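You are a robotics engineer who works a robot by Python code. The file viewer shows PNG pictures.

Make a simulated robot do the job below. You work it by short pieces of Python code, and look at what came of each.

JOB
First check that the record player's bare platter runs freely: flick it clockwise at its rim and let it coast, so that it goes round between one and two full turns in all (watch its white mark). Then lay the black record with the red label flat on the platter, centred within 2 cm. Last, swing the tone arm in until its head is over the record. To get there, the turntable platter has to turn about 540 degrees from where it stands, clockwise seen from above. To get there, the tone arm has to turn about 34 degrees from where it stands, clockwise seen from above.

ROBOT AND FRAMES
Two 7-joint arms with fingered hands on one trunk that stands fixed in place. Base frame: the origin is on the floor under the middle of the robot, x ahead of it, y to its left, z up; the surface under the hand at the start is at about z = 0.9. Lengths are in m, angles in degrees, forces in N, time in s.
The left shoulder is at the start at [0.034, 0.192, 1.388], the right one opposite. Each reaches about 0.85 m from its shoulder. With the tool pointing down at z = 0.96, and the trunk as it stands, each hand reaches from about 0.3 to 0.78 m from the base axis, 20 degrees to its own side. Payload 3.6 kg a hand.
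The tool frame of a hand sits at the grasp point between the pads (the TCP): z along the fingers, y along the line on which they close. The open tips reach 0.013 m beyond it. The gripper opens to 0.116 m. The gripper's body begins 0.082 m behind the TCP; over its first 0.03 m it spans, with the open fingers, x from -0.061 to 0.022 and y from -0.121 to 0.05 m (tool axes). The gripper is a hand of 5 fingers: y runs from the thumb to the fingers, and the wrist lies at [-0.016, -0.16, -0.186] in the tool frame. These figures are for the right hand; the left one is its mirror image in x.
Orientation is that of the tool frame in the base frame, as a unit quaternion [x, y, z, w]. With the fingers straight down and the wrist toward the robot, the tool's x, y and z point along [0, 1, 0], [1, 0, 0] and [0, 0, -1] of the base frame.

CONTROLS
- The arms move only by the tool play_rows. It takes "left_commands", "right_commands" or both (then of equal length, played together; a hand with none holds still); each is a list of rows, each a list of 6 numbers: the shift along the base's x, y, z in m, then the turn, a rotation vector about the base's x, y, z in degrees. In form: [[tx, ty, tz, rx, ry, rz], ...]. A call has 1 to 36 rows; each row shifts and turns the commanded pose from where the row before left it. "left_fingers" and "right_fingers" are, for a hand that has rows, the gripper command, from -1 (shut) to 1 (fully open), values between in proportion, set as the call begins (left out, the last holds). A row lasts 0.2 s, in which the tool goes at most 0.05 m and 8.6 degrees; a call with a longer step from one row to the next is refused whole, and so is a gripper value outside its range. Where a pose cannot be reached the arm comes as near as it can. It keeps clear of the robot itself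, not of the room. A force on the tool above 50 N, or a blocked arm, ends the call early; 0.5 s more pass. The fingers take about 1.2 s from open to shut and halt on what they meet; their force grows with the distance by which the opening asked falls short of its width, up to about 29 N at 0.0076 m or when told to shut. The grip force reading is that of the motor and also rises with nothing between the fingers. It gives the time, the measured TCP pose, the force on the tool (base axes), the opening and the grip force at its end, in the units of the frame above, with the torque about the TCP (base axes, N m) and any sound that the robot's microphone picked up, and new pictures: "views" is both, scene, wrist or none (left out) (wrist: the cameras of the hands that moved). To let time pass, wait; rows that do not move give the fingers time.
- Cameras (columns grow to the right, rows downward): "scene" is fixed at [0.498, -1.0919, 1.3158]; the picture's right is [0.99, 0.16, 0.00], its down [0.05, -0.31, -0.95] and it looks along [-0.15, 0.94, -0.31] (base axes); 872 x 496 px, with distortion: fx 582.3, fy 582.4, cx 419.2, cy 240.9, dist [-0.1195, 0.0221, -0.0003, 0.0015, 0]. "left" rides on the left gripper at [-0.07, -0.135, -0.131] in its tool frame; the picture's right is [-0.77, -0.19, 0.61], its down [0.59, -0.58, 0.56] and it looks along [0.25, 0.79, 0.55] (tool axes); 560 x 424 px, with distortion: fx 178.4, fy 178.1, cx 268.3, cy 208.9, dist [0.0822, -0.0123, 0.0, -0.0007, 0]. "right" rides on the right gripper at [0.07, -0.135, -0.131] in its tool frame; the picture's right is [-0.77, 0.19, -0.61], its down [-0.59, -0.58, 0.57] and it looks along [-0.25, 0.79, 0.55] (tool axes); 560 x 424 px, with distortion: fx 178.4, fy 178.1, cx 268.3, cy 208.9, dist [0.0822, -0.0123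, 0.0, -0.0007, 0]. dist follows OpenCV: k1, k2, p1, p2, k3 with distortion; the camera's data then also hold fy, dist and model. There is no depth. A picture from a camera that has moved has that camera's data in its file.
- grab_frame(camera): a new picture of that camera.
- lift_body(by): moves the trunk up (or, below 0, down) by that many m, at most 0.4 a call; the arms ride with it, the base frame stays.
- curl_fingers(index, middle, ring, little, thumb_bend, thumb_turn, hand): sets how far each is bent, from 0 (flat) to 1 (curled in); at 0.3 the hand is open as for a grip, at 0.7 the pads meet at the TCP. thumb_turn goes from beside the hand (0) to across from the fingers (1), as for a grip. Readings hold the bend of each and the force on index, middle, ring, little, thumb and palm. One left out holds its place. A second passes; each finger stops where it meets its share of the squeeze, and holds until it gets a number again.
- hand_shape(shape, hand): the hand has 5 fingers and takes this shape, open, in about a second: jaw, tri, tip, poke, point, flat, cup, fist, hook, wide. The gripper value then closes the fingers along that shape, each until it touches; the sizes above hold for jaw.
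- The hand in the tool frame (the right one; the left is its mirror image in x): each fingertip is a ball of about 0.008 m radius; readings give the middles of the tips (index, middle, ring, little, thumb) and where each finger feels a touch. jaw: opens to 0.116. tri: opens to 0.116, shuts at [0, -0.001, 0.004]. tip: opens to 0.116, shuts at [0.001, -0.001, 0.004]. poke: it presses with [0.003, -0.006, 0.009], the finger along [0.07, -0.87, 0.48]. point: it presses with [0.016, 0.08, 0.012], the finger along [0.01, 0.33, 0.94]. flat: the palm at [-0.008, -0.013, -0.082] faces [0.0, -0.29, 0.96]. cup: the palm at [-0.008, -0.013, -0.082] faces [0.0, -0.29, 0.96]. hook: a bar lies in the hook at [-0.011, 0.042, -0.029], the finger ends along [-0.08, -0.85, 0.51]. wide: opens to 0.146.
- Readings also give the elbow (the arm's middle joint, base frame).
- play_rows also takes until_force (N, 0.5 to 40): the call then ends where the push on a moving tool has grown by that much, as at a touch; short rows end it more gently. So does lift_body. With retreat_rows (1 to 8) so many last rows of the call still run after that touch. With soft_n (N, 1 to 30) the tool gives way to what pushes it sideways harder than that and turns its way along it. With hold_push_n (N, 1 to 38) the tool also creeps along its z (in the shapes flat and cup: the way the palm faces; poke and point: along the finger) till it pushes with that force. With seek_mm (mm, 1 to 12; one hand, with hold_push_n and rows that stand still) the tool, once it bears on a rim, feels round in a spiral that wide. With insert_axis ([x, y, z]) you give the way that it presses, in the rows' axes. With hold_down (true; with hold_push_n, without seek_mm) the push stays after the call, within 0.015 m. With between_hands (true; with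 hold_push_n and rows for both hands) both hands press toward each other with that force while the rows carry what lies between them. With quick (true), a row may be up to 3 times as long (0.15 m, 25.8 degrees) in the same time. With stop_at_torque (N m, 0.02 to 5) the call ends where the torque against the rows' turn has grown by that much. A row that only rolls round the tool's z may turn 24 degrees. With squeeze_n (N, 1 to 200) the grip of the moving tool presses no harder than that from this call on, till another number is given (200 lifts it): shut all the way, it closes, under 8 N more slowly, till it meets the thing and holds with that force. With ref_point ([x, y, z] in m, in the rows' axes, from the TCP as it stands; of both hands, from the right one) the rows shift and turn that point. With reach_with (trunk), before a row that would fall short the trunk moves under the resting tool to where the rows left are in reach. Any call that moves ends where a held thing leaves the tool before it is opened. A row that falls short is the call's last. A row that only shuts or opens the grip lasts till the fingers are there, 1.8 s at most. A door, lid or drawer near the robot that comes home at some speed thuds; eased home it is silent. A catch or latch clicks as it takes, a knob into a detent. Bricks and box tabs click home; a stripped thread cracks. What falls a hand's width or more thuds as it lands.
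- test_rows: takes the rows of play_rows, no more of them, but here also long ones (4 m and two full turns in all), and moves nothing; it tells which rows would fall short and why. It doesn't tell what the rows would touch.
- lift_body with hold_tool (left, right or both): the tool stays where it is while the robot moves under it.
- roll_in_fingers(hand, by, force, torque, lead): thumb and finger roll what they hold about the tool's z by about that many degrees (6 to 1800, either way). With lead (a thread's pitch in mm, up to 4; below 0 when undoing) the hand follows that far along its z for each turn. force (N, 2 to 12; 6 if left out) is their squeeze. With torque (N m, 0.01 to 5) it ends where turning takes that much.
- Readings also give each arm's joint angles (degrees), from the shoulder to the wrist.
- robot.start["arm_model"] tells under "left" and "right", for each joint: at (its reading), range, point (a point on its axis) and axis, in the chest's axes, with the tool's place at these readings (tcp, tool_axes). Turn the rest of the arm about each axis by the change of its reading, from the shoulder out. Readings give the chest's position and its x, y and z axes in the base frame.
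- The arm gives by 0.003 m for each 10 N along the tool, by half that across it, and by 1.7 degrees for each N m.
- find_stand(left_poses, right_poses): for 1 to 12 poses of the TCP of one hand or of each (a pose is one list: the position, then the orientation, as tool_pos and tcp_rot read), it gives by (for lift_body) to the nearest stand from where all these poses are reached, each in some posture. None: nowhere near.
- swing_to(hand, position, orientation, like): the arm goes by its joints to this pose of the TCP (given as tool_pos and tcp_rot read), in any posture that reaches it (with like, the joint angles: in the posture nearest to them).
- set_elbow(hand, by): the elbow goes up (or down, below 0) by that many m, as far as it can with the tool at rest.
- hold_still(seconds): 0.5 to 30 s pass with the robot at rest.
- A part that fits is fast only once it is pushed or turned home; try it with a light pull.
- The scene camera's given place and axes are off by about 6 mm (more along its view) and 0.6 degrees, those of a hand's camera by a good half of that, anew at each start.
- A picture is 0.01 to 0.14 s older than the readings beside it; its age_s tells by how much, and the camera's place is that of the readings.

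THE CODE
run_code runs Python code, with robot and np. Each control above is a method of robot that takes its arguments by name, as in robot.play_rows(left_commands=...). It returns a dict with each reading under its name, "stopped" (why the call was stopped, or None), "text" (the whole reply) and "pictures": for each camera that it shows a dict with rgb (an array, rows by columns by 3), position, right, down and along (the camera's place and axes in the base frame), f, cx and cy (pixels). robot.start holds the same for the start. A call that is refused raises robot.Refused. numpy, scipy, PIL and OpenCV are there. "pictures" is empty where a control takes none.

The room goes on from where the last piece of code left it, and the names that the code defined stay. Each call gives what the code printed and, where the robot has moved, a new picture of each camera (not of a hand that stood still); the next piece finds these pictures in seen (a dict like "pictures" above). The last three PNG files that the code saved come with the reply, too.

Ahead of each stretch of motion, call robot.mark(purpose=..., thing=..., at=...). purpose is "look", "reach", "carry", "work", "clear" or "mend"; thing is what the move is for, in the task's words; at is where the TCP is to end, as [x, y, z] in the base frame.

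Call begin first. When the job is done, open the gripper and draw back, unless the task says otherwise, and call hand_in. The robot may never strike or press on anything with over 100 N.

Request:
begin()

```text
The code runs in /workdir/runs/start0.
time: 0.0
left_tool_pos: [0.4855, 0.1303, 1.2088]
left_tcp_rot: [0.707, 0.707, 0.001, 0.0]
left_force: [-0.5, -0.8, 0.2]
left_ft_torque: [0.01, 0.02, -0.02]
left_opening: 0.1161
left_gripper_force: 0.1
left_shape: jaw
left_bend: [0.3, 0.3, 0.3, 0.3, 0.3, 0.98]
left_finger forces: [0.1, 0.0, 0.1, 0.1, 0.0, 0.1]
left_fingertips: [[-0.0089, 0.0657, 0.0053], [0.0099, 0.0661, 0.0048], [0.0285, 0.0665, -0.0005], [0.0435, 0.0668, -0.0211], [-0.0002, -0.0668, 0.0039]]
left_joint angles: [32.5, 14.1, -7.1, 132.7, 6.8, -114.5, 21.8]
left_elbow: [0.2206, 0.2423, 1.147]
right_tool_pos: [0.5207, -0.2942, 1.2634]
right_tcp_rot: [0.707, 0.708, 0.0, 0.0]
right_force: [0.3, -0.1, -0.4]
right_ft_torque: [0.02, -0.02, -0.02]
right_opening: 0.1159
right_gripper_force: 0.1
right_shape: jaw
right_bend: [0.3, 0.3, 0.3, 0.3, 0.3, 0.98]
right_finger forces: [0.0, 0.0, 0.0, 0.0, 0.0, 0.1]
right_fingertips: [[0.0088, 0.0655, 0.005], [-0.0102, 0.0663, 0.0054], [-0.0279, 0.0657, -0.0004], [-0.0442, 0.0663, -0.0206], [0.0, -0.0673, 0.0039]]
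right_joint angles: [37.5, 83.2, -21.6, 120.0, 60.7, -68.3, 47.3]
right_elbow: [0.1401, -0.4859, 1.3823]
trunk travel left (down, up): [-0.578, 0.184]
chest position: [0.0033, -0.0001, 1.3844]
chest axes: [[0.9999, 0.0, -0.0109], [0.0, 1.0, 0.0002], [0.0109, -0.0002, 0.9999]]
at 0 s; pictures: scene, right, left
```

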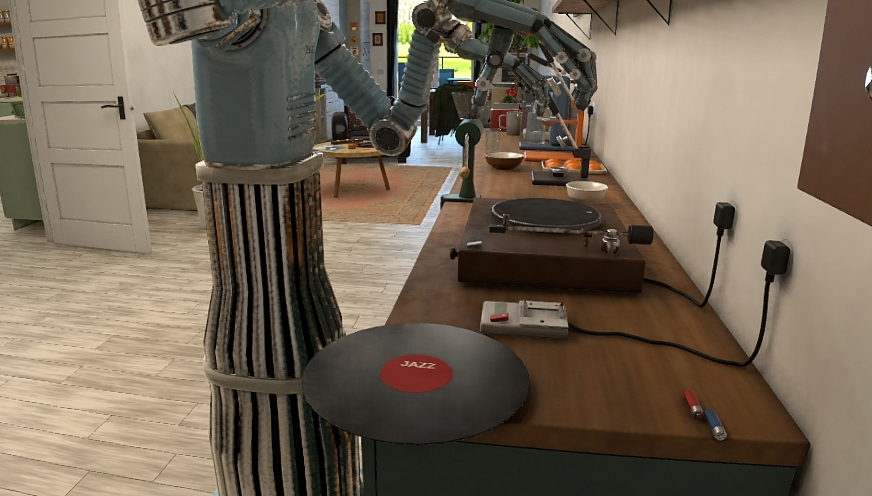

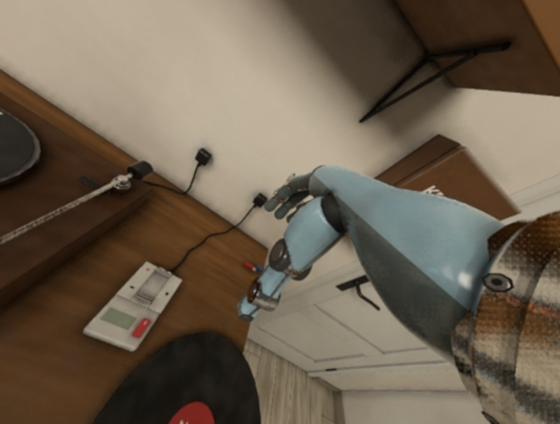

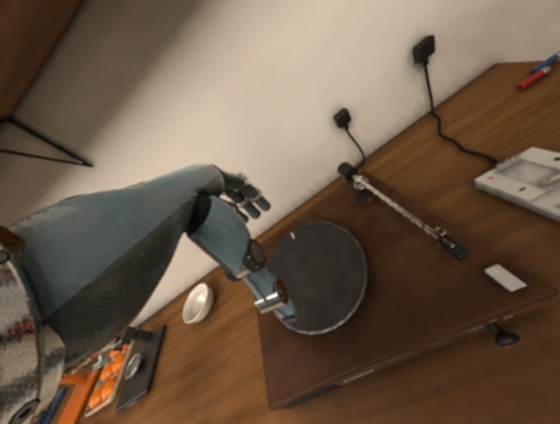

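```python
import numpy as np, cv2
from PIL import Image
S=robot.start
print(S.keys())
for k,v in S['pictures'].items():
    print(k,{a:(b if a!='rgb' else b.shape) for a,b in v.items()})
print(S['arm_model'])
def up(img,box,s,name):
    x0,y0,x1,y1=box
    im=Image.fromarray(img).crop(box).resize(((x1-x0)*s,(y1-y0)*s),Image.LANCZOS)
    im.save(name)
up(S['pictures']['scene']['rgb'],(420,150,700,350),5,'a.png')
up(S['pictures']['left']['rgb'],(230,130,560,424),4,'b.png')
up(S['pictures']['scene']['rgb'],(280,280,600,470),4,'c.png')
```

```text
dict_keys(['stopped', 'text', 'time', 'left_tool_pos', 'left_tcp_rot', 'left_force', 'left_ft_torque', 'left_opening', 'left_gripper_force', 'left_shape', 'left_bend', 'left_finger forces', 'left_fingertips', 'left_joint angles', 'left_elbow', 'right_tool_pos', 'right_tcp_rot', 'right_force', 'right_ft_torque', 'right_opening', 'right_gripper_force', 'right_shape', 'right_bend', 'right_finger forces', 'right_fingertips', 'right_joint angles', 'right_elbow', 'trunk travel left (down, up)', 'chest position', 'chest axes', 'pictures', 'arm_model'])
scene {'position': array([ 0.498 , -1.0919,  1.3158]), 'right': array([0.9872, 0.1596, 0.    ]), 'down': array([ 0.05  , -0.3091, -0.9497]), 'along': array([-0.1515,  0.9376, -0.3131]), 'f': 582.3, 'cx': 419.2, 'cy': 240.9, 'fy': 582.4, 'dist': array([-0.1195,  0.0221, -0.0003,  0.0015,  0.    ]), 'model': 'radial', 'age_s': 0.066, 'rgb': (496, 872, 3)}
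right {'position': array([ 0.386 , -0.2257,  1.3919]), 'right': array([ 0.1887, -0.7684,  0.6115]), 'down': array([-0.5776, -0.5904, -0.5637]), 'along': array([ 0.7942, -0.2469, -0.5552]), 'f': 178.4, 'cx': 268.3, 'cy': 208.9, 'fy': 178.1, 'dist': array([ 0.0822, -0.0123,  0.    , -0.0007,  0.    ]), 'model': 'radial', 'age_s': 0.079, 'rgb': (424, 560, 3)}
left {'position': array([0.3507, 0.0594, 1.34  ]), 'right': array([-0.1871, -0.7693, -0.611 ]), 'down': array([-0.5776,  0.5892, -0.565 ]), 'along': array([ 0.7947,  0.2471, -0.5545]), 'f': 178.4, 'cx': 268.3, 'cy': 208.9, 'fy': 178.1, 'dist': array([ 0.0822, -0.0123,  0.    , -0.0007,  0.    ]), 'model': 'radial', 'age_s': 0.084, 'rgb': (424, 560, 3)}
{'left': {'at': [32.53, 14.13, -7.12, 132.69, 6.79, -114.47, 21.81], 'range': [[-66.0, 170.0], [-23.0, 147.0], [-147.0, 147.0], [2.0, 144.0], [-164.0, 164.0], [-115.0, 115.0], [-172.0, 172.0]], 'point': [[0.0196, 0.1249, 0.0], [0.0305, 0.192, 0.003], [0.0807, 0.2105, -0.0737], [0.2223, 0.2455, -0.2388], [0.2732, 0.2131, -0.1633], [0.3217, 0.147, 0.0145], [0.363, 0.147, -0.0218]], 'axis': [[0.0001, -0.9554, -0.2953], [0.843, -0.1588, 0.5139], [-0.5371, -0.1976, 0.82], [-0.1329, -0.9402, -0.3136], [-0.248, 0.3379, -0.9079], [-0.2455, -0.9285, -0.2785], [-0.7502, 0.0, 0.6612]], 'slides': [False, False, False, False, False, False, False], 'tcp': [0.4838, 0.1308, -0.1701], 'tool_axes': [[-0.0002, 1.0, -0.0002], [0.9999, 0.0002, 0.0106], [0.0106, -0.0002, -0.9999]]}, 'right': {'at': [37.53, 83.22, -21.6, 119.96, 60.69, -68.35, 47.33], 'range': [[-66.0, 170.0], [-23.0, 147.0], [-147.0, 147.0], [2.0, 144.0], [-164.0, 164.0], [-115.0, 115.0], [-172.0, 172.0]], 'point': [[0.0196, -0.1243, 0.0001], [0.0319, -0.1911, 0.0041], [0.0551, -0.2817, 0.0006], [0.1366, -0.4864, -0.0005], [0.2204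, -0.4445, 0.0231], [0.356, -0.3105, 0.0679], [0.3973, -0.3104, 0.0315]], 'axis': [[-0.0001, -0.9553, 0.2957], [-0.7929, -0.1801, -0.5821], [0.2475, -0.9682, -0.0375], [-0.2259, -0.0953, 0.9695], [0.6926, 0.6841, 0.2286], [0.4868, -0.6772, 0.5518], [0.7503, 0.0006, -0.6611]], 'slides': [False, False, False, False, False, False, False], 'tcp': [0.5181, -0.2942, -0.1167], 'tool_axes': [[-0.001, 1.0, -0.0003], [0.9999, 0.001, 0.0107], [0.0107, -0.0002, -0.9999]]}}
at 0 s; pictures: a.png, b.png, c.png
```

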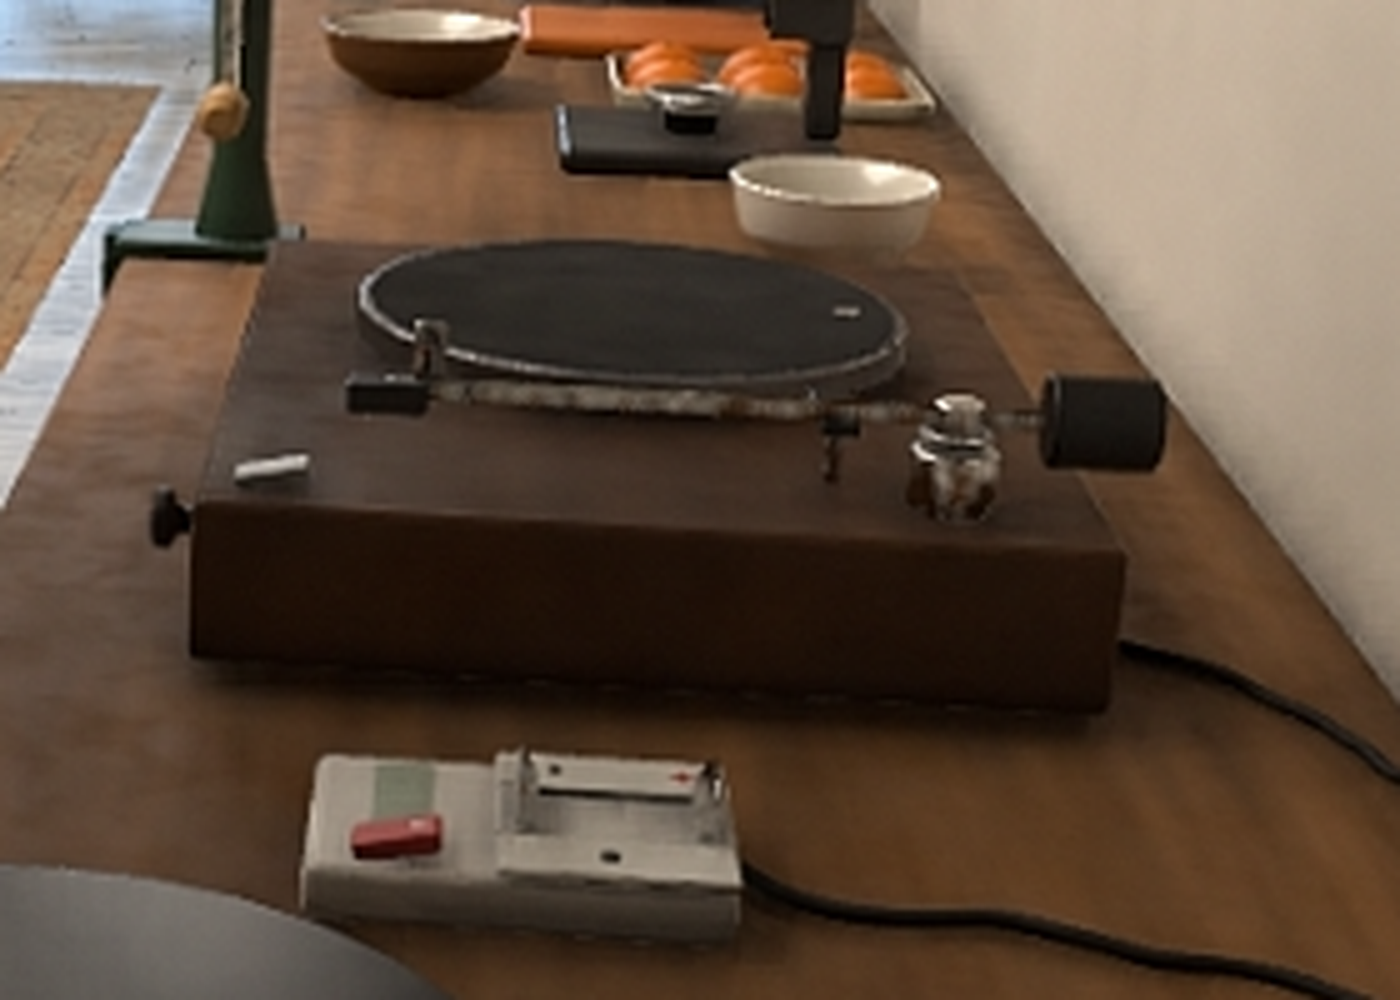

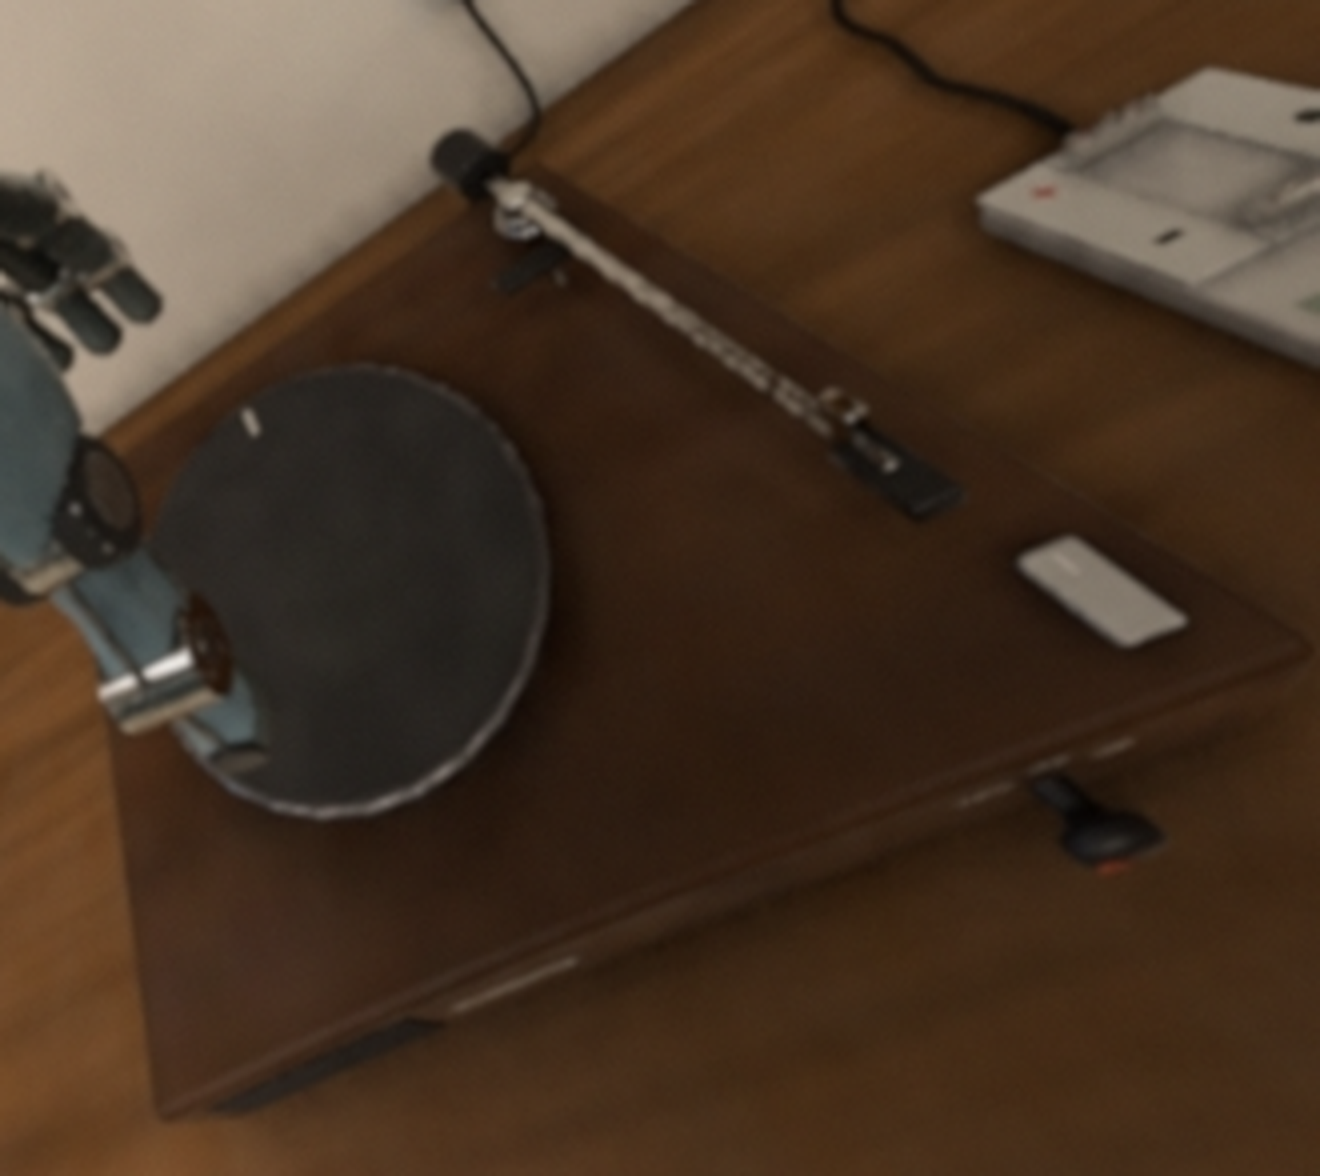

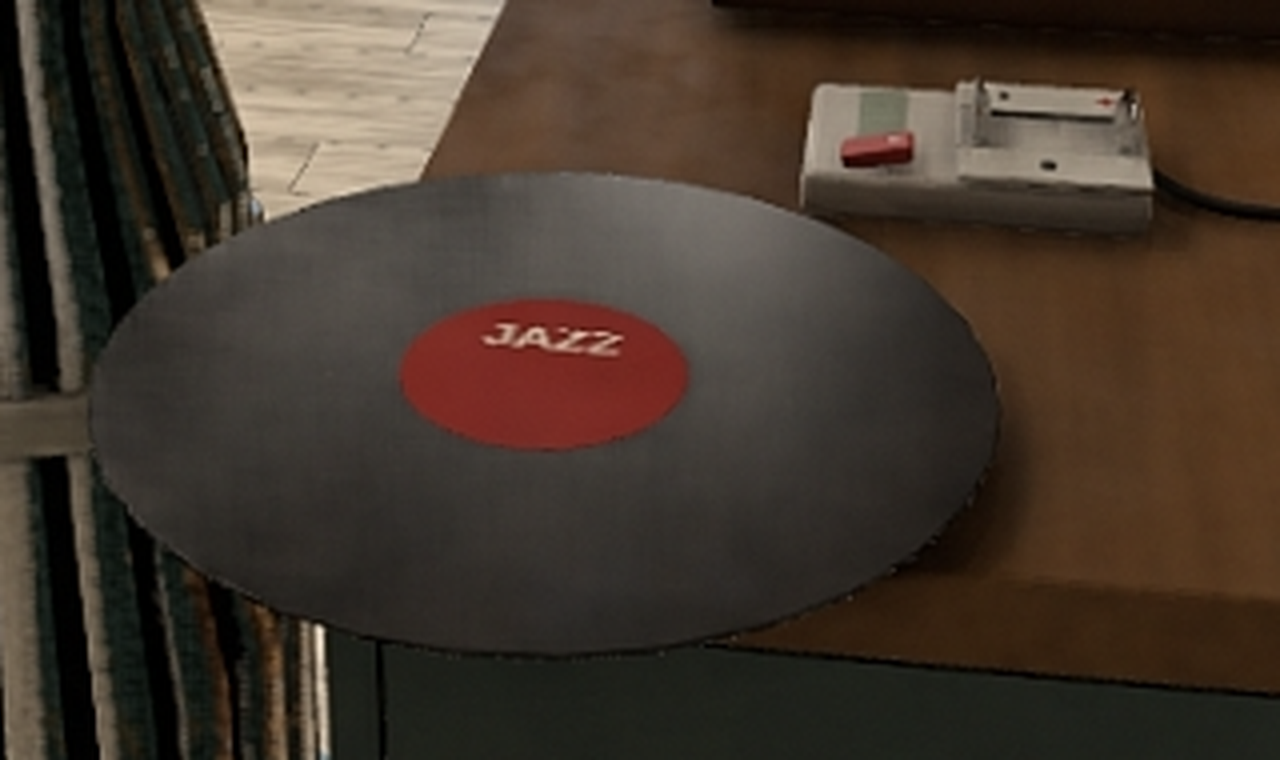

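```python
from scipy.spatial.transform import Rotation as Rot
from scipy.optimize import least_squares
def Kof(c): return np.array([[c['f'],0,c['cx']],[0,c['fy'],c['cy']],[0,0,1.]])
def Rof(c):
    R=np.array([c['right'],c['down'],c['along']],float)
    u,s,vt=np.linalg.svd(R); return u@vt
def ray(c,uv):
    uv=np.array(uv,float).reshape(-1,1,2)
    n=cv2.undistortPointsIter(uv,Kof(c),np.array(c['dist'],float),None,None,(3,100,1e-9)).reshape(-1,2)
    d=np.c_[n,np.ones(len(n))]@Rof(c)
    return d/np.linalg.norm(d,axis=1,keepdims=True)
def proj(c,P):
    P=np.array(P,float).reshape(-1,3)
    q=(P-c['position'])@Rof(c).T
    uv,_=cv2.projectPoints(q,np.zeros(3),np.zeros(3),Kof(c),np.array(c['dist'],float))
    return uv.reshape(-1,2)
def onz(c,uv,z):
    d=ray(c,uv); t=(z-c['position'][2])/d[:,2]
    return c['position']+d*t[:,None]
def tri(obs):
    A=np.zeros((3,3));b=np.zeros(3)
    for c,uv in obs:
        d=ray(c,uv)[0];M=np.eye(3)-np.outer(d,d);A+=M;b+=M@c['position']
    p=np.linalg.solve(A,b)
    return p,[np.round(proj(c,p)[0]-uv,1) for c,uv in obs]
def grid(img,box,s,name,step=10,gamma=1.0,pts=None):
    x0,y0,x1,y1=box
    a=np.array(img).astype(float)
    a=(255*(a/255)**gamma).astype(np.uint8)
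    im=np.array(Image.fromarray(a).crop(box).resize(((x1-x0)*s,(y1-y0)*s),Image.BICUBIC)).copy()
    for x in range((x0//step+1)*step,x1,step):
        X=int((x-x0+.5)*s); cv2.line(im,(X,0),(X,8),(255,255,0),1); cv2.putText(im,str(x),(X-12,20),0,0.38,(255,255,0),1)
    for y in range((y0//step+1)*step,y1,step):
        Y=int((y-y0+.5)*s); cv2.line(im,(0,Y),(8,Y),(255,255,0),1); cv2.putText(im,str(y),(10,Y+4),0,0.38,(255,255,0),1)
    if pts is not None:
        for p in pts:
            cv2.circle(im,(int((p[0]-x0+.5)*s),int((p[1]-y0+.5)*s)),2,(0,255,0),-1)
    Image.fromarray(im).save(name)
P0=S['pictures']
sc,rc,lc=P0['scene'],P0['right'],P0['left']
grid(rc['rgb'],(0,90,300,424),4,'a.png',20,0.6)
grid(lc['rgb'],(250,140,560,424),4,'b.png',20,0.6)
grid(sc['rgb'],(440,180,670,310),6,'c.png',10,0.6)
```

```text
at 0 s; pictures: a.png, b.png, c.png
```

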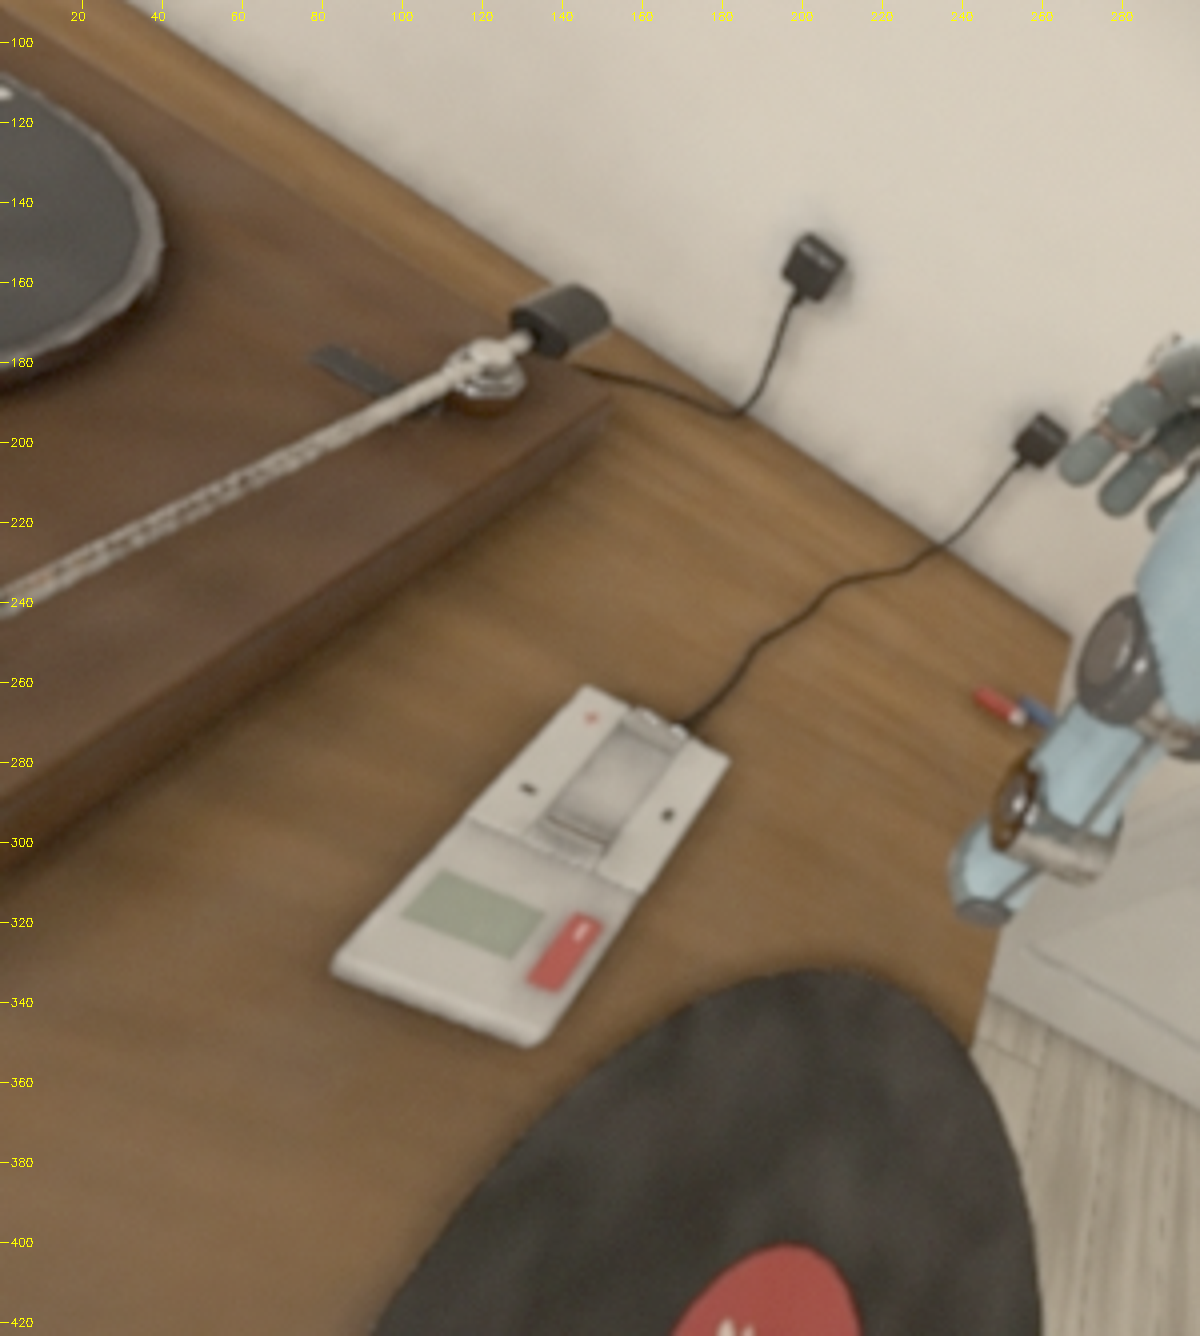

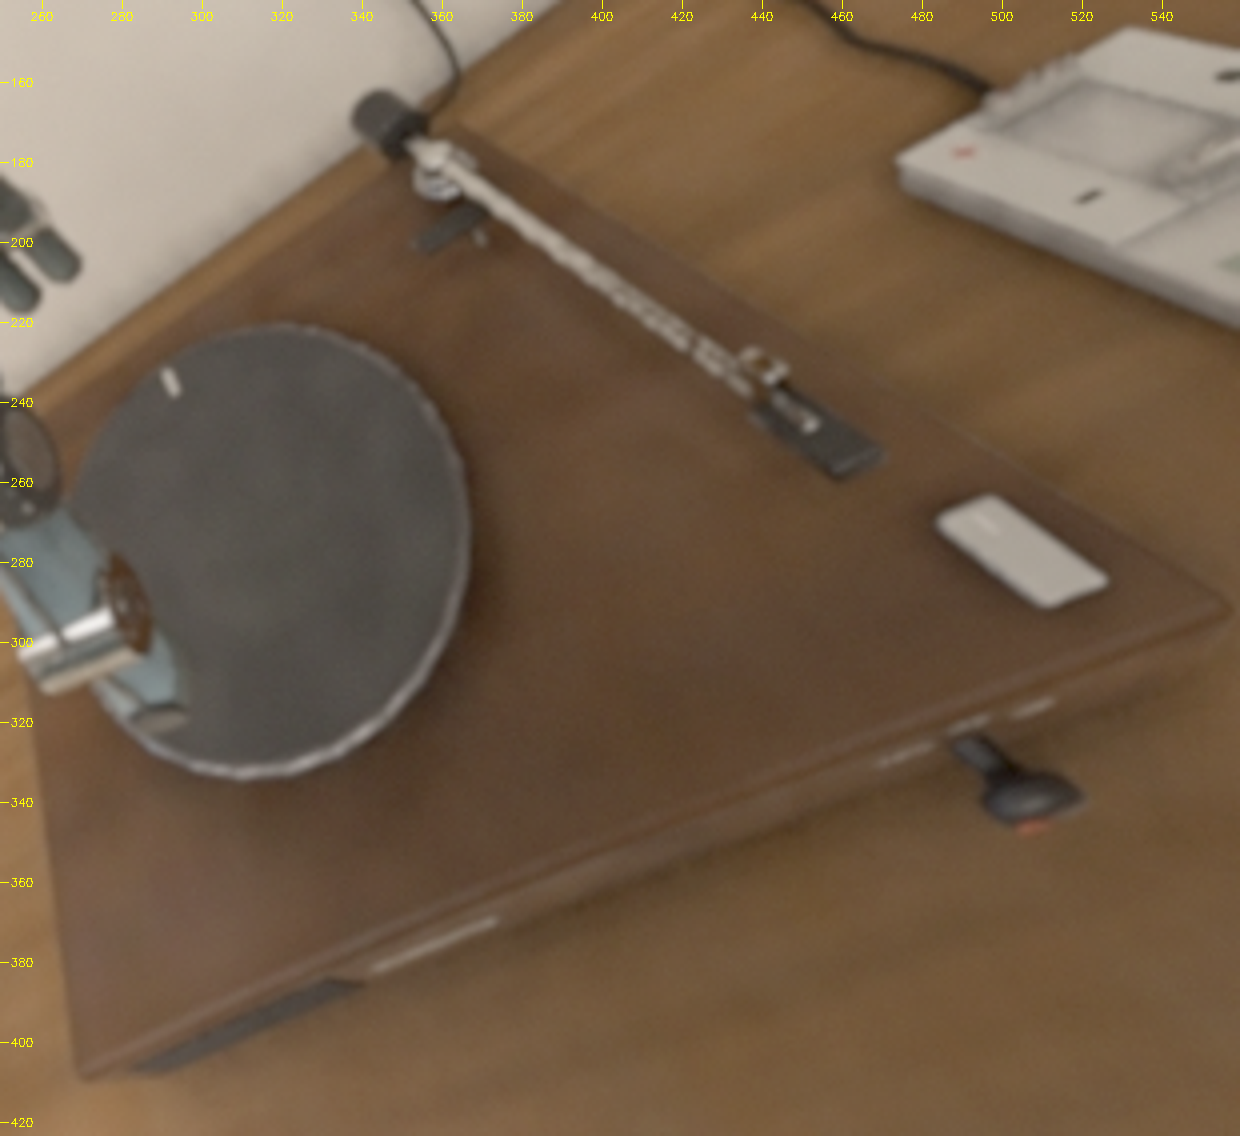

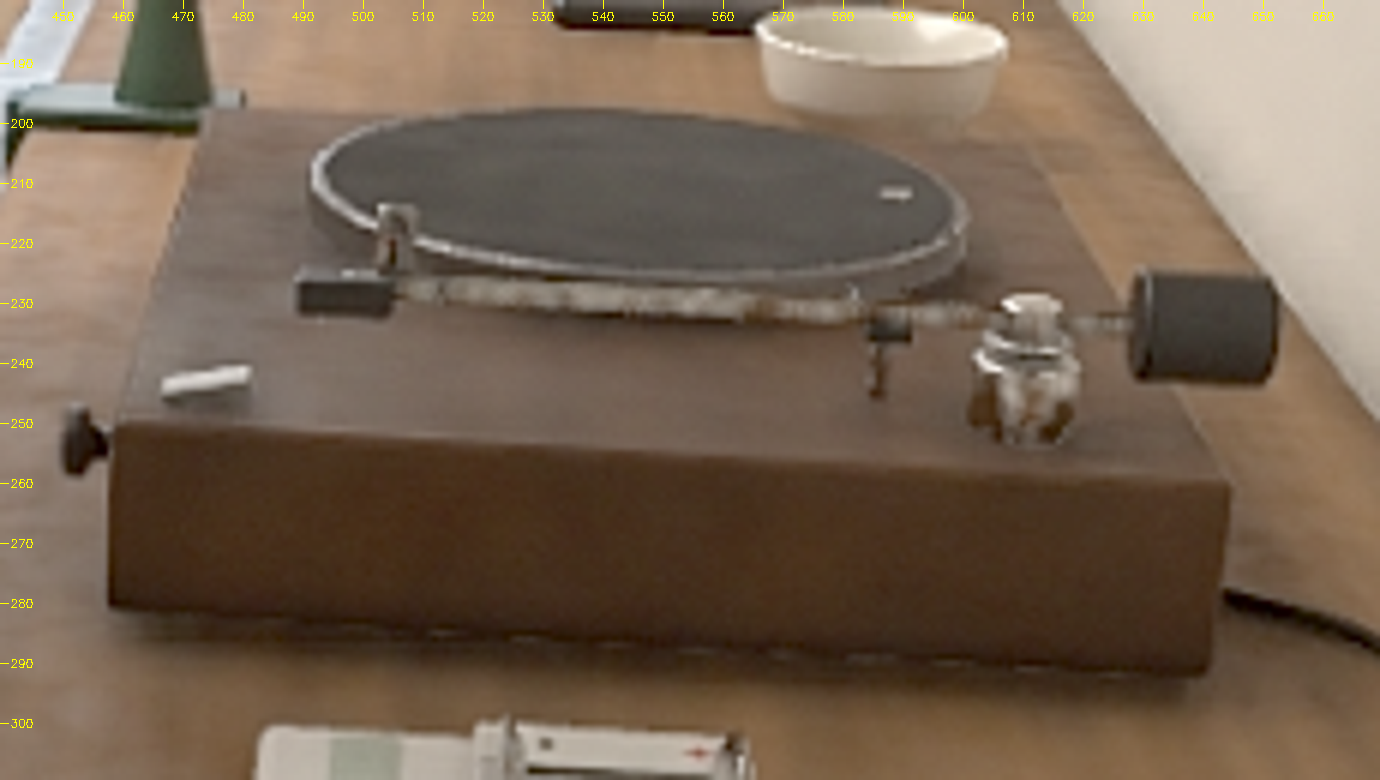

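```python
F={
'mark':[(sc,(588.8,211.5)),(lc,(292.2,234.8))],
'pl_xy+-':[(sc,(644,260)),(rc,(152,189.5)),(lc,(364.5,168.5))],
'pl_--':[(sc,(458.5,250)),(lc,(557,290))],
'pl_-+':[(sc,(474,197.5)),(lc,(269.5,408))],
'pivot':[(sc,(611,230)),(lc,(358,178)),(rc,(122,177))],
'plus':[(sc,(556,304.7)),(lc,(490.3,177.3)),(rc,(147.3,268.8))],
'minus':[(sc,(530.5,303.5)),(lc,(521.7,188.5)),(rc,(131.5,286.7))],
'dot':[(sc,(542,321.3)),(lc,(557,158.3)),(rc,(166.5,293.2))],
'plugfar':[(sc,(724,215)),(lc,(342.5,118)),(rc,(203,156))],
'plugnear':[(sc,(775,257)),(lc,(424,49)),(rc,(259.5,199.5))],
'cw':[(sc,(640.5,234)),(lc,(347,170.5)),(rc,(139.5,169.5))],
'head':[(sc,(496.5,226.5)),(lc,(454,247.5))],
'lift':[(sc,(505.7,214.2)),(lc,(440.5,230.5))],
'switch':[(sc,(473.7,242.5)),(lc,(504.5,277))],
'knob':[(sc,(452.5,253)),(lc,(507.5,338))],
}
for k,v in F.items():
    p,e=tri(v); print(k,np.round(p,4),e)
grid(sc['rgb'],(290,300,560,460),5,'a.png',10,0.6)
grid(rc['rgb'],(70,310,290,424),6,'b.png',10,0.6)
grid(sc['rgb'],(470,195,560,255),14,'c.png',5,0.6)
```

```text
mark [0.6754 0.1694 0.988 ] [array([ 2.9, -2.6]), array([2.1, 2.4])]
pl_xy+- [ 0.7441 -0.081   0.9686] [array([ 2.3, -2.5]), array([ 1.1, -1. ]), array([2.5, 2.6])]
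pl_-- [ 0.4118 -0.0815  0.9652] [array([ 2.1, -0.2]), array([5.7, 3.2])]
pl_-+ [0.4104 0.3405 0.9613] [array([ 1.5, -0.4]), array([1. , 3.3])]
pivot [ 0.6892 -0.0406  1.0098] [array([ 3.1, -2.6]), array([2.1, 2. ]), array([-0.2,  0.3])]
plus [ 0.5858 -0.2007  0.9234] [array([ 3.2, -1.7]), array([3.2, 2.2]), array([0.3, 0.2])]
minus [ 0.5443 -0.2012  0.9226] [array([ 3.1, -1.4]), array([3.5, 2.4]), array([0.4, 0.4])]
dot [ 0.5606 -0.2655  0.9227] [array([ 3.3, -1.6]), array([3.5, 2.4]), array([0.5, 0.4])]
plugfar [ 0.8563 -0.1202  1.0702] [array([ 2.6, -3.8]), array([1.3, 2.1]), array([0. , 0.3])]
plugnear [ 0.8562 -0.3294  1.0709] [array([ 3.4, -5. ]), array([1.3, 3. ]), array([0.2, 0.3])]
cw [ 0.7415 -0.0405  1.0043] [array([ 2.2, -2.4]), array([1.6, 1.9]), array([ 0.4, -0.1])]
head [ 0.4784 -0.0429  1.0029] [array([ 2. , -0.7]), array([3.4, 2.3])]
lift [ 0.4943 -0.0432  1.0278] [array([ 2.1, -0.8]), array([3.2, 2.2])]
switch [ 0.4375 -0.058   0.9737] [array([ 1.9, -0.3]), array([4. , 2.6])]
knob [ 0.3937 -0.0138  0.9346] [array([ 1.8, -0.1]), array([4.2, 3.3])]
at 0 s; pictures: a.png, b.png, c.png
```

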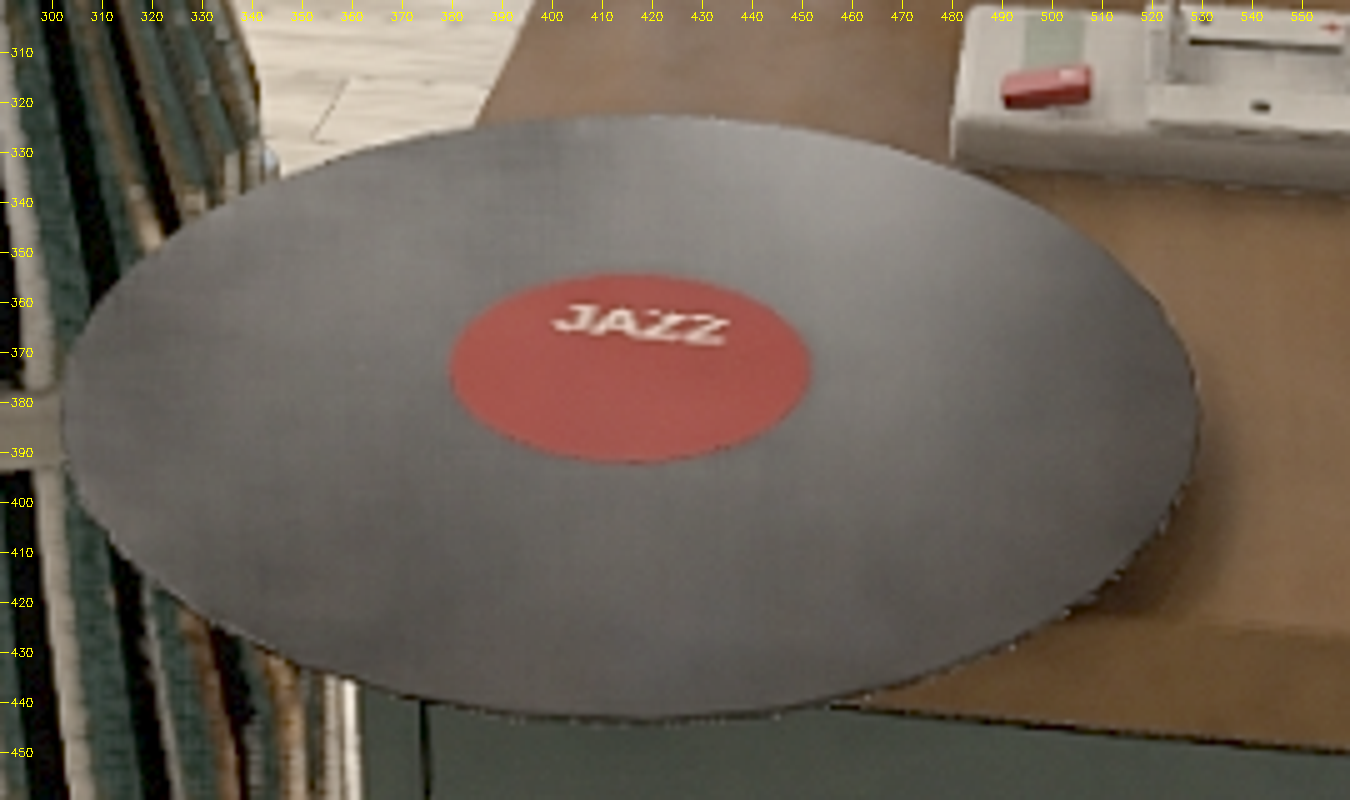

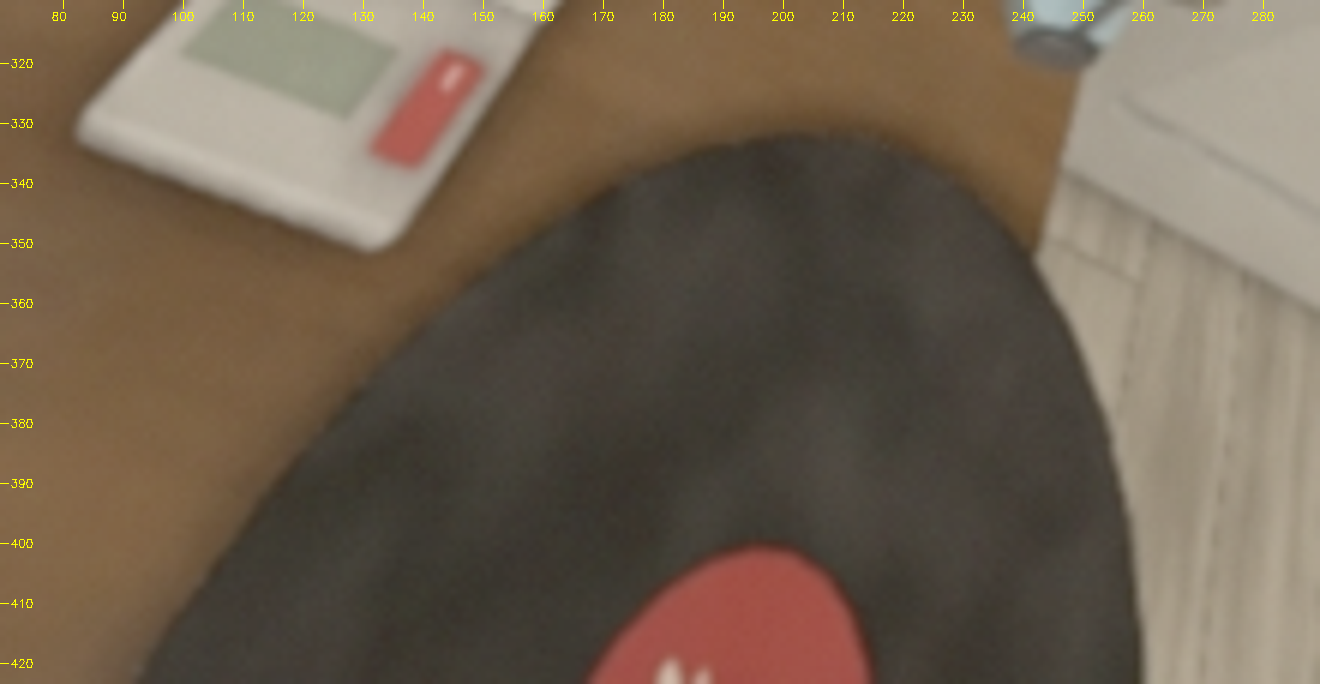

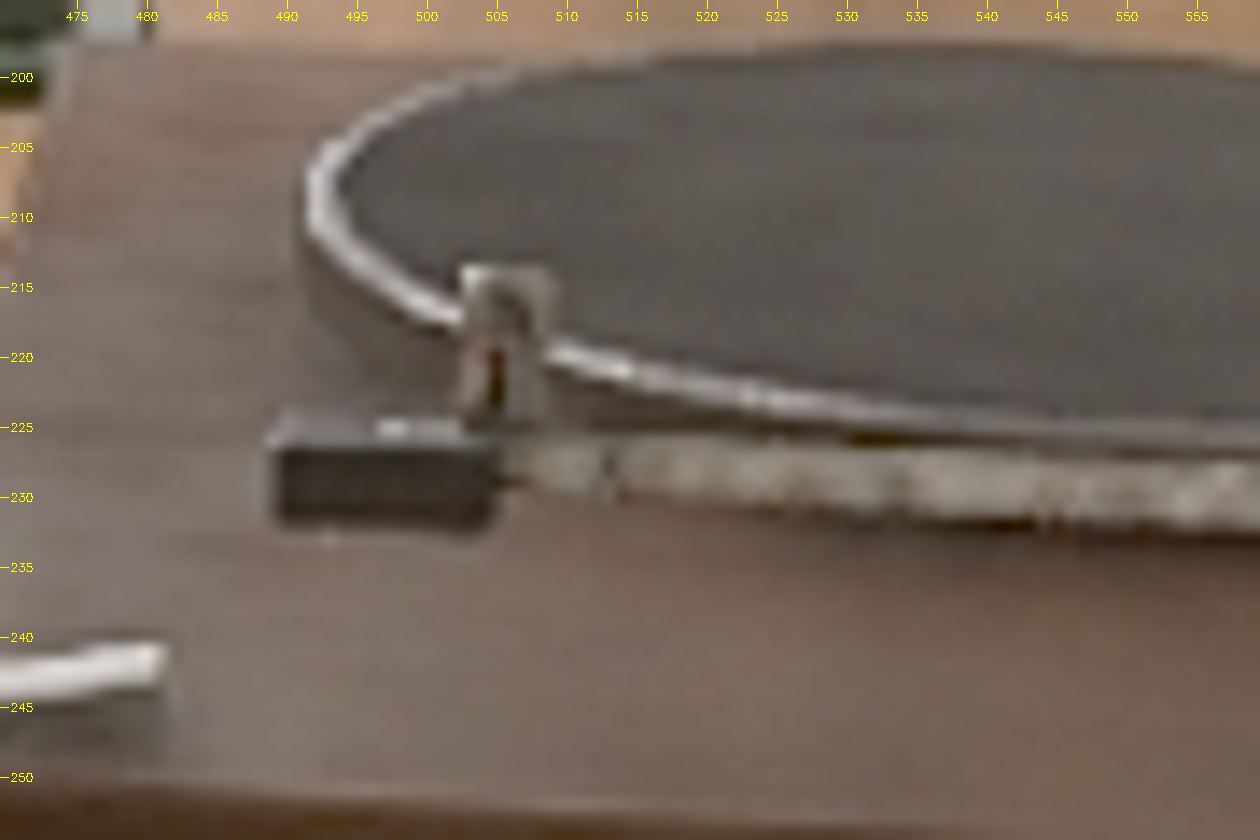

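```python
def pose(r,h): return np.array(r[h+'_tool_pos'],float), Rot.from_quat(r[h+'_tcp_rot'])
def tips(r,h):
    p,R=pose(r,h); return p+R.apply(np.array(r[h+'_fingertips']))
tl,tr=tips(S,'left'),tips(S,'right')
print(tl,tr)
grid(sc['rgb'],(440,20,620,140),7,'a.png',10,0.6,proj(sc,np.r_[tl,tr]))
grid(lc['rgb'],(200,160,320,340),6,'b.png',10,0.6,proj(lc,tl))
grid(rc['rgb'],(220,160,340,340),6,'c.png',10,0.6,proj(rc,tr))
print(proj(sc,np.r_[tl,tr]),proj(lc,tl),proj(rc,tr))
```

```text
[[0.55120744 0.12140744 1.20358035]
 [0.55160671 0.14020671 1.20410751]
 [0.5519992  0.1587992  1.20943437]
 [0.55227005 0.17377005 1.23005597]
 [0.41870558 0.13010558 1.20480524]] [[ 0.5861875  -0.28530743  1.2584    ]
 [ 0.58701435 -0.30430628  1.258     ]
 [ 0.58643937 -0.32200711  1.2638    ]
 [ 0.58706241 -0.33830625  1.284     ]
 [ 0.45340007 -0.29429512  1.2595    ]]
[[541.04223986 109.37635798]
 [540.89359326 108.25726559]
 [540.87565112 104.85077828]
 [541.25985162  94.29527231]
 [475.84403869 106.91332988]
 [581.87295251  97.41680945]
 [584.04531254  98.84748532]
 [585.44447617  95.27987696]
 [588.61670327  79.61585554]
 [481.50704134  94.83465219]] [[266.96937226 207.34572853]
 [256.5908811  214.7455577 ]
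 [244.39518193 220.07052682]
 [226.22174011 218.29865349]
 [287.56183049 306.92322912]] [[269.69120421 205.17521126]
 [279.87912844 212.96528032]
 [291.84036482 218.23316216]
 [310.64665654 216.97859364]
 [248.5631754  305.34014609]]
at 0 s; pictures: a.png, b.png, c.png
```

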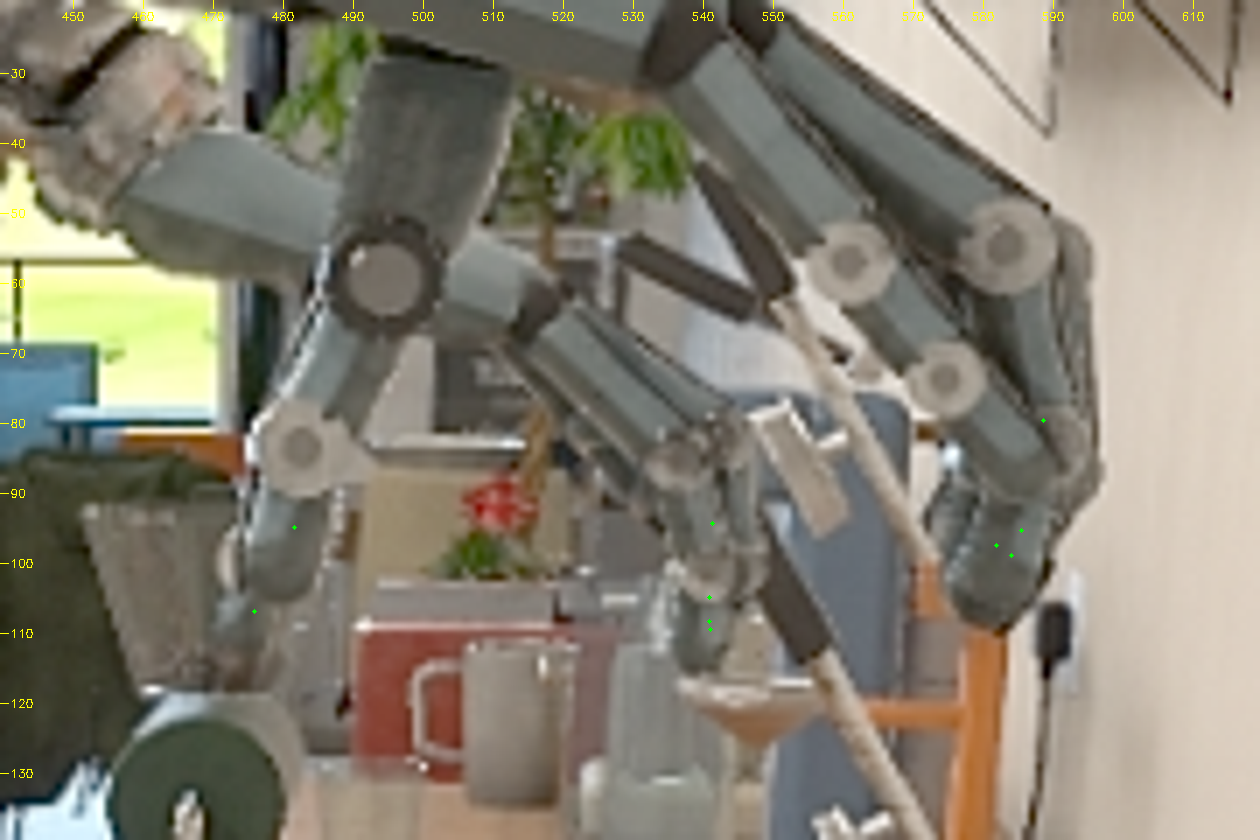

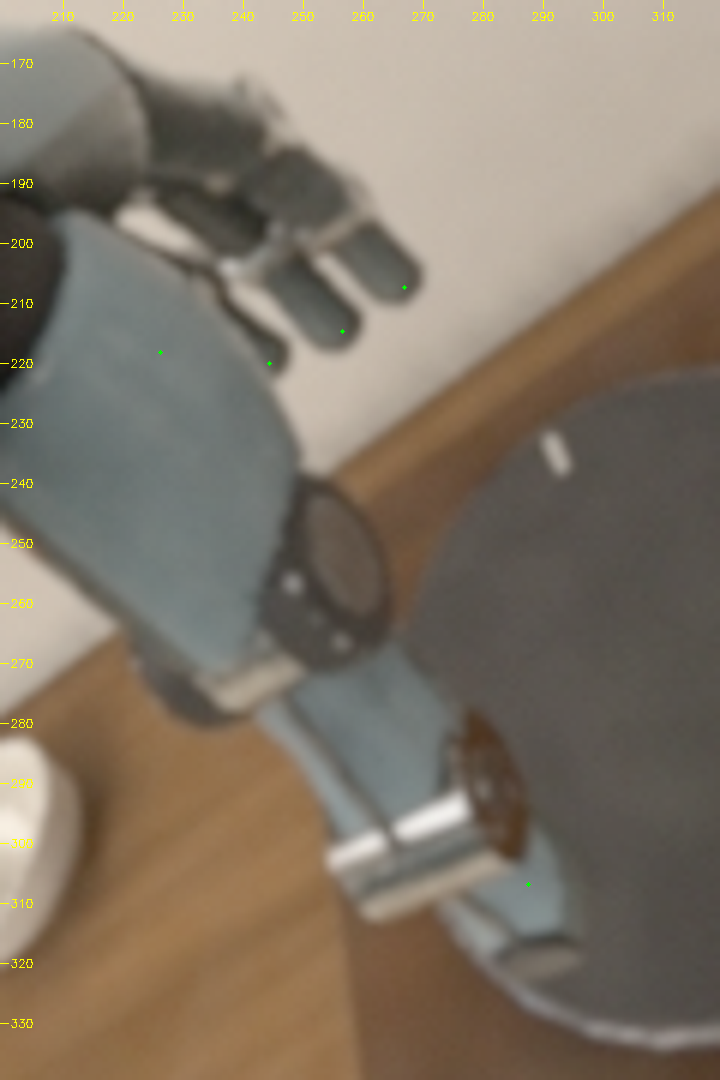

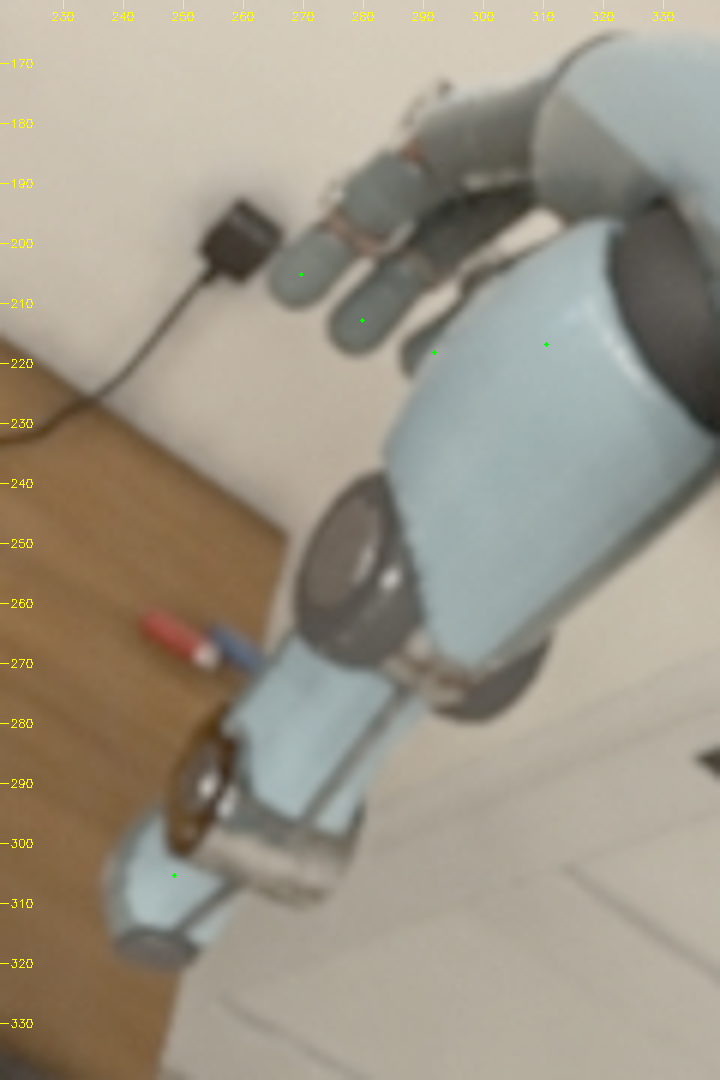

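```python
from scipy.ndimage import map_coordinates, gaussian_filter
def adj(c,p):
    c2=dict(c); R=Rof(c); dR=Rot.from_rotvec(np.radians(p[3:6])).as_matrix()
    R2=(dR@R.T).T
    c2['position']=c['position']+p[:3]; c2['right'],c2['down'],c2['along']=R2
    return c2
def circ(cx,cy,z,r,a): 
    a=np.radians(np.array(a,float)); return np.c_[cx+r*np.cos(a),cy+r*np.sin(a),np.full(len(a),z)]
def edges(c,cx,cy,z,r,angs,w=4,sign=0,chan=None,sig=0.7):
    img=c['rgb'].astype(float)
    g=img.mean(2) if chan is None else img@np.array(chan,float)
    g=gaussian_filter(g,sig)
    out=[]
    for a in angs:
        u=proj(c,circ(cx,cy,z,r,[a-0.5,a,a+0.5])); t=u[2]-u[0]; n=np.array([t[1],-t[0]]);n/=np.linalg.norm(n)
        uo=proj(c,circ(cx,cy,z,r*1.02,[a]))[0]
        if (uo-u[1])@n<0:n=-n
        s=np.arange(-w,w+.01,.1); q=u[1]+s[:,None]*n
        if q.min()<1 or q[:,0].max()>g.shape[1]-2 or q[:,1].max()>g.shape[0]-2: continue
        v=map_coordinates(g,[q[:,1],q[:,0]],order=3); d=np.gradient(v)
        d=np.abs(d) if sign==0 else d*sign
        i=d.argmax()
        if 2<i<len(s)-3 and d[i]>0.15: out.append(q[i])
    return np.array(out)
# hand-picked first
rec_s=[(302,383),(420,322.7),(529.3,382),(420,443),(340,337.5),(500,342),(500,426.5),(340,428)]
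rec_r=[(205,331.5),(170,341.5),(140,365),(110,399),(240,349),(254,382),(259.5,415)]
lab_s=[(379.7,373),(415,354.3),(451.8,373),(416,392.3)]
lab_r=[(197,400.3),(169,420),(214,420),(180,407.5),(209,408)]
def cres(c,uv,cx,cy,z,r):
    p=onz(c,uv,z); d=p[:,:2]-[cx,cy]; a=np.degrees(np.arctan2(d[:,1],d[:,0]))
    u0=proj(c,circ(cx,cy,z,r,a)); u1=proj(c,circ(cx,cy,z,r,a+0.3)); t=u1-u0; t/=np.linalg.norm(t,axis=1,keepdims=True)
    e=np.array(uv)-u0
    return e[:,0]*t[:,1]-e[:,1]*t[:,0]
f=lambda x:np.r_[cres(sc,rec_s,*x[:4]),cres(rc,rec_r,*x[:4]),cres(sc,lab_s,*x[:3],x[4]),cres(rc,lab_r,*x[:3],x[4])]
o=least_squares(f,[0.39,-0.45,0.95,0.14,0.045]);print(o.x,np.round(o.fun,1)); rec0=o.x
pl_s=[(491.5,208.5),(540,197.5),(601,216),(555,226),(520,223.3),(580,203.5)]
pl_l=[(320,220),(367.3,272),(312,334.3),(350,317),(355,235.5),(280,240.5)]
pl_r=[(40,150),(20,121),(20,173)]
f=lambda x:np.r_[cres(sc,pl_s,*x),cres(lc,pl_l,*x),cres(rc,pl_r,*x)]
o=least_squares(f,[0.58,0.17,0.985,0.11]);print(o.x,np.round(o.fun,1)); pl0=o.x
```

```text
[ 0.38867695 -0.4323019   0.91341952  0.14901255  0.04949157] [-0.6  0.6  2.6  1.1 -0.3  1.2 -1.2  0.  -1.7 -1.2  0.1  0.7 -2.  -0.
  0.1  0.2  0.5  3.1  0.9 -1.5 -0.4 -0.6 -1.  -0.7]
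[0.58108102 0.1685872  0.98166956 0.11962884] [-1.9  0.7  2.1 -0.5 -1.7  2.1 -2.7  1.3 -0.4  1.2 -1.4 -2.3 -0.   0.6
  0.4]
at 0 s; pictures: none, as the robot has not moved
```

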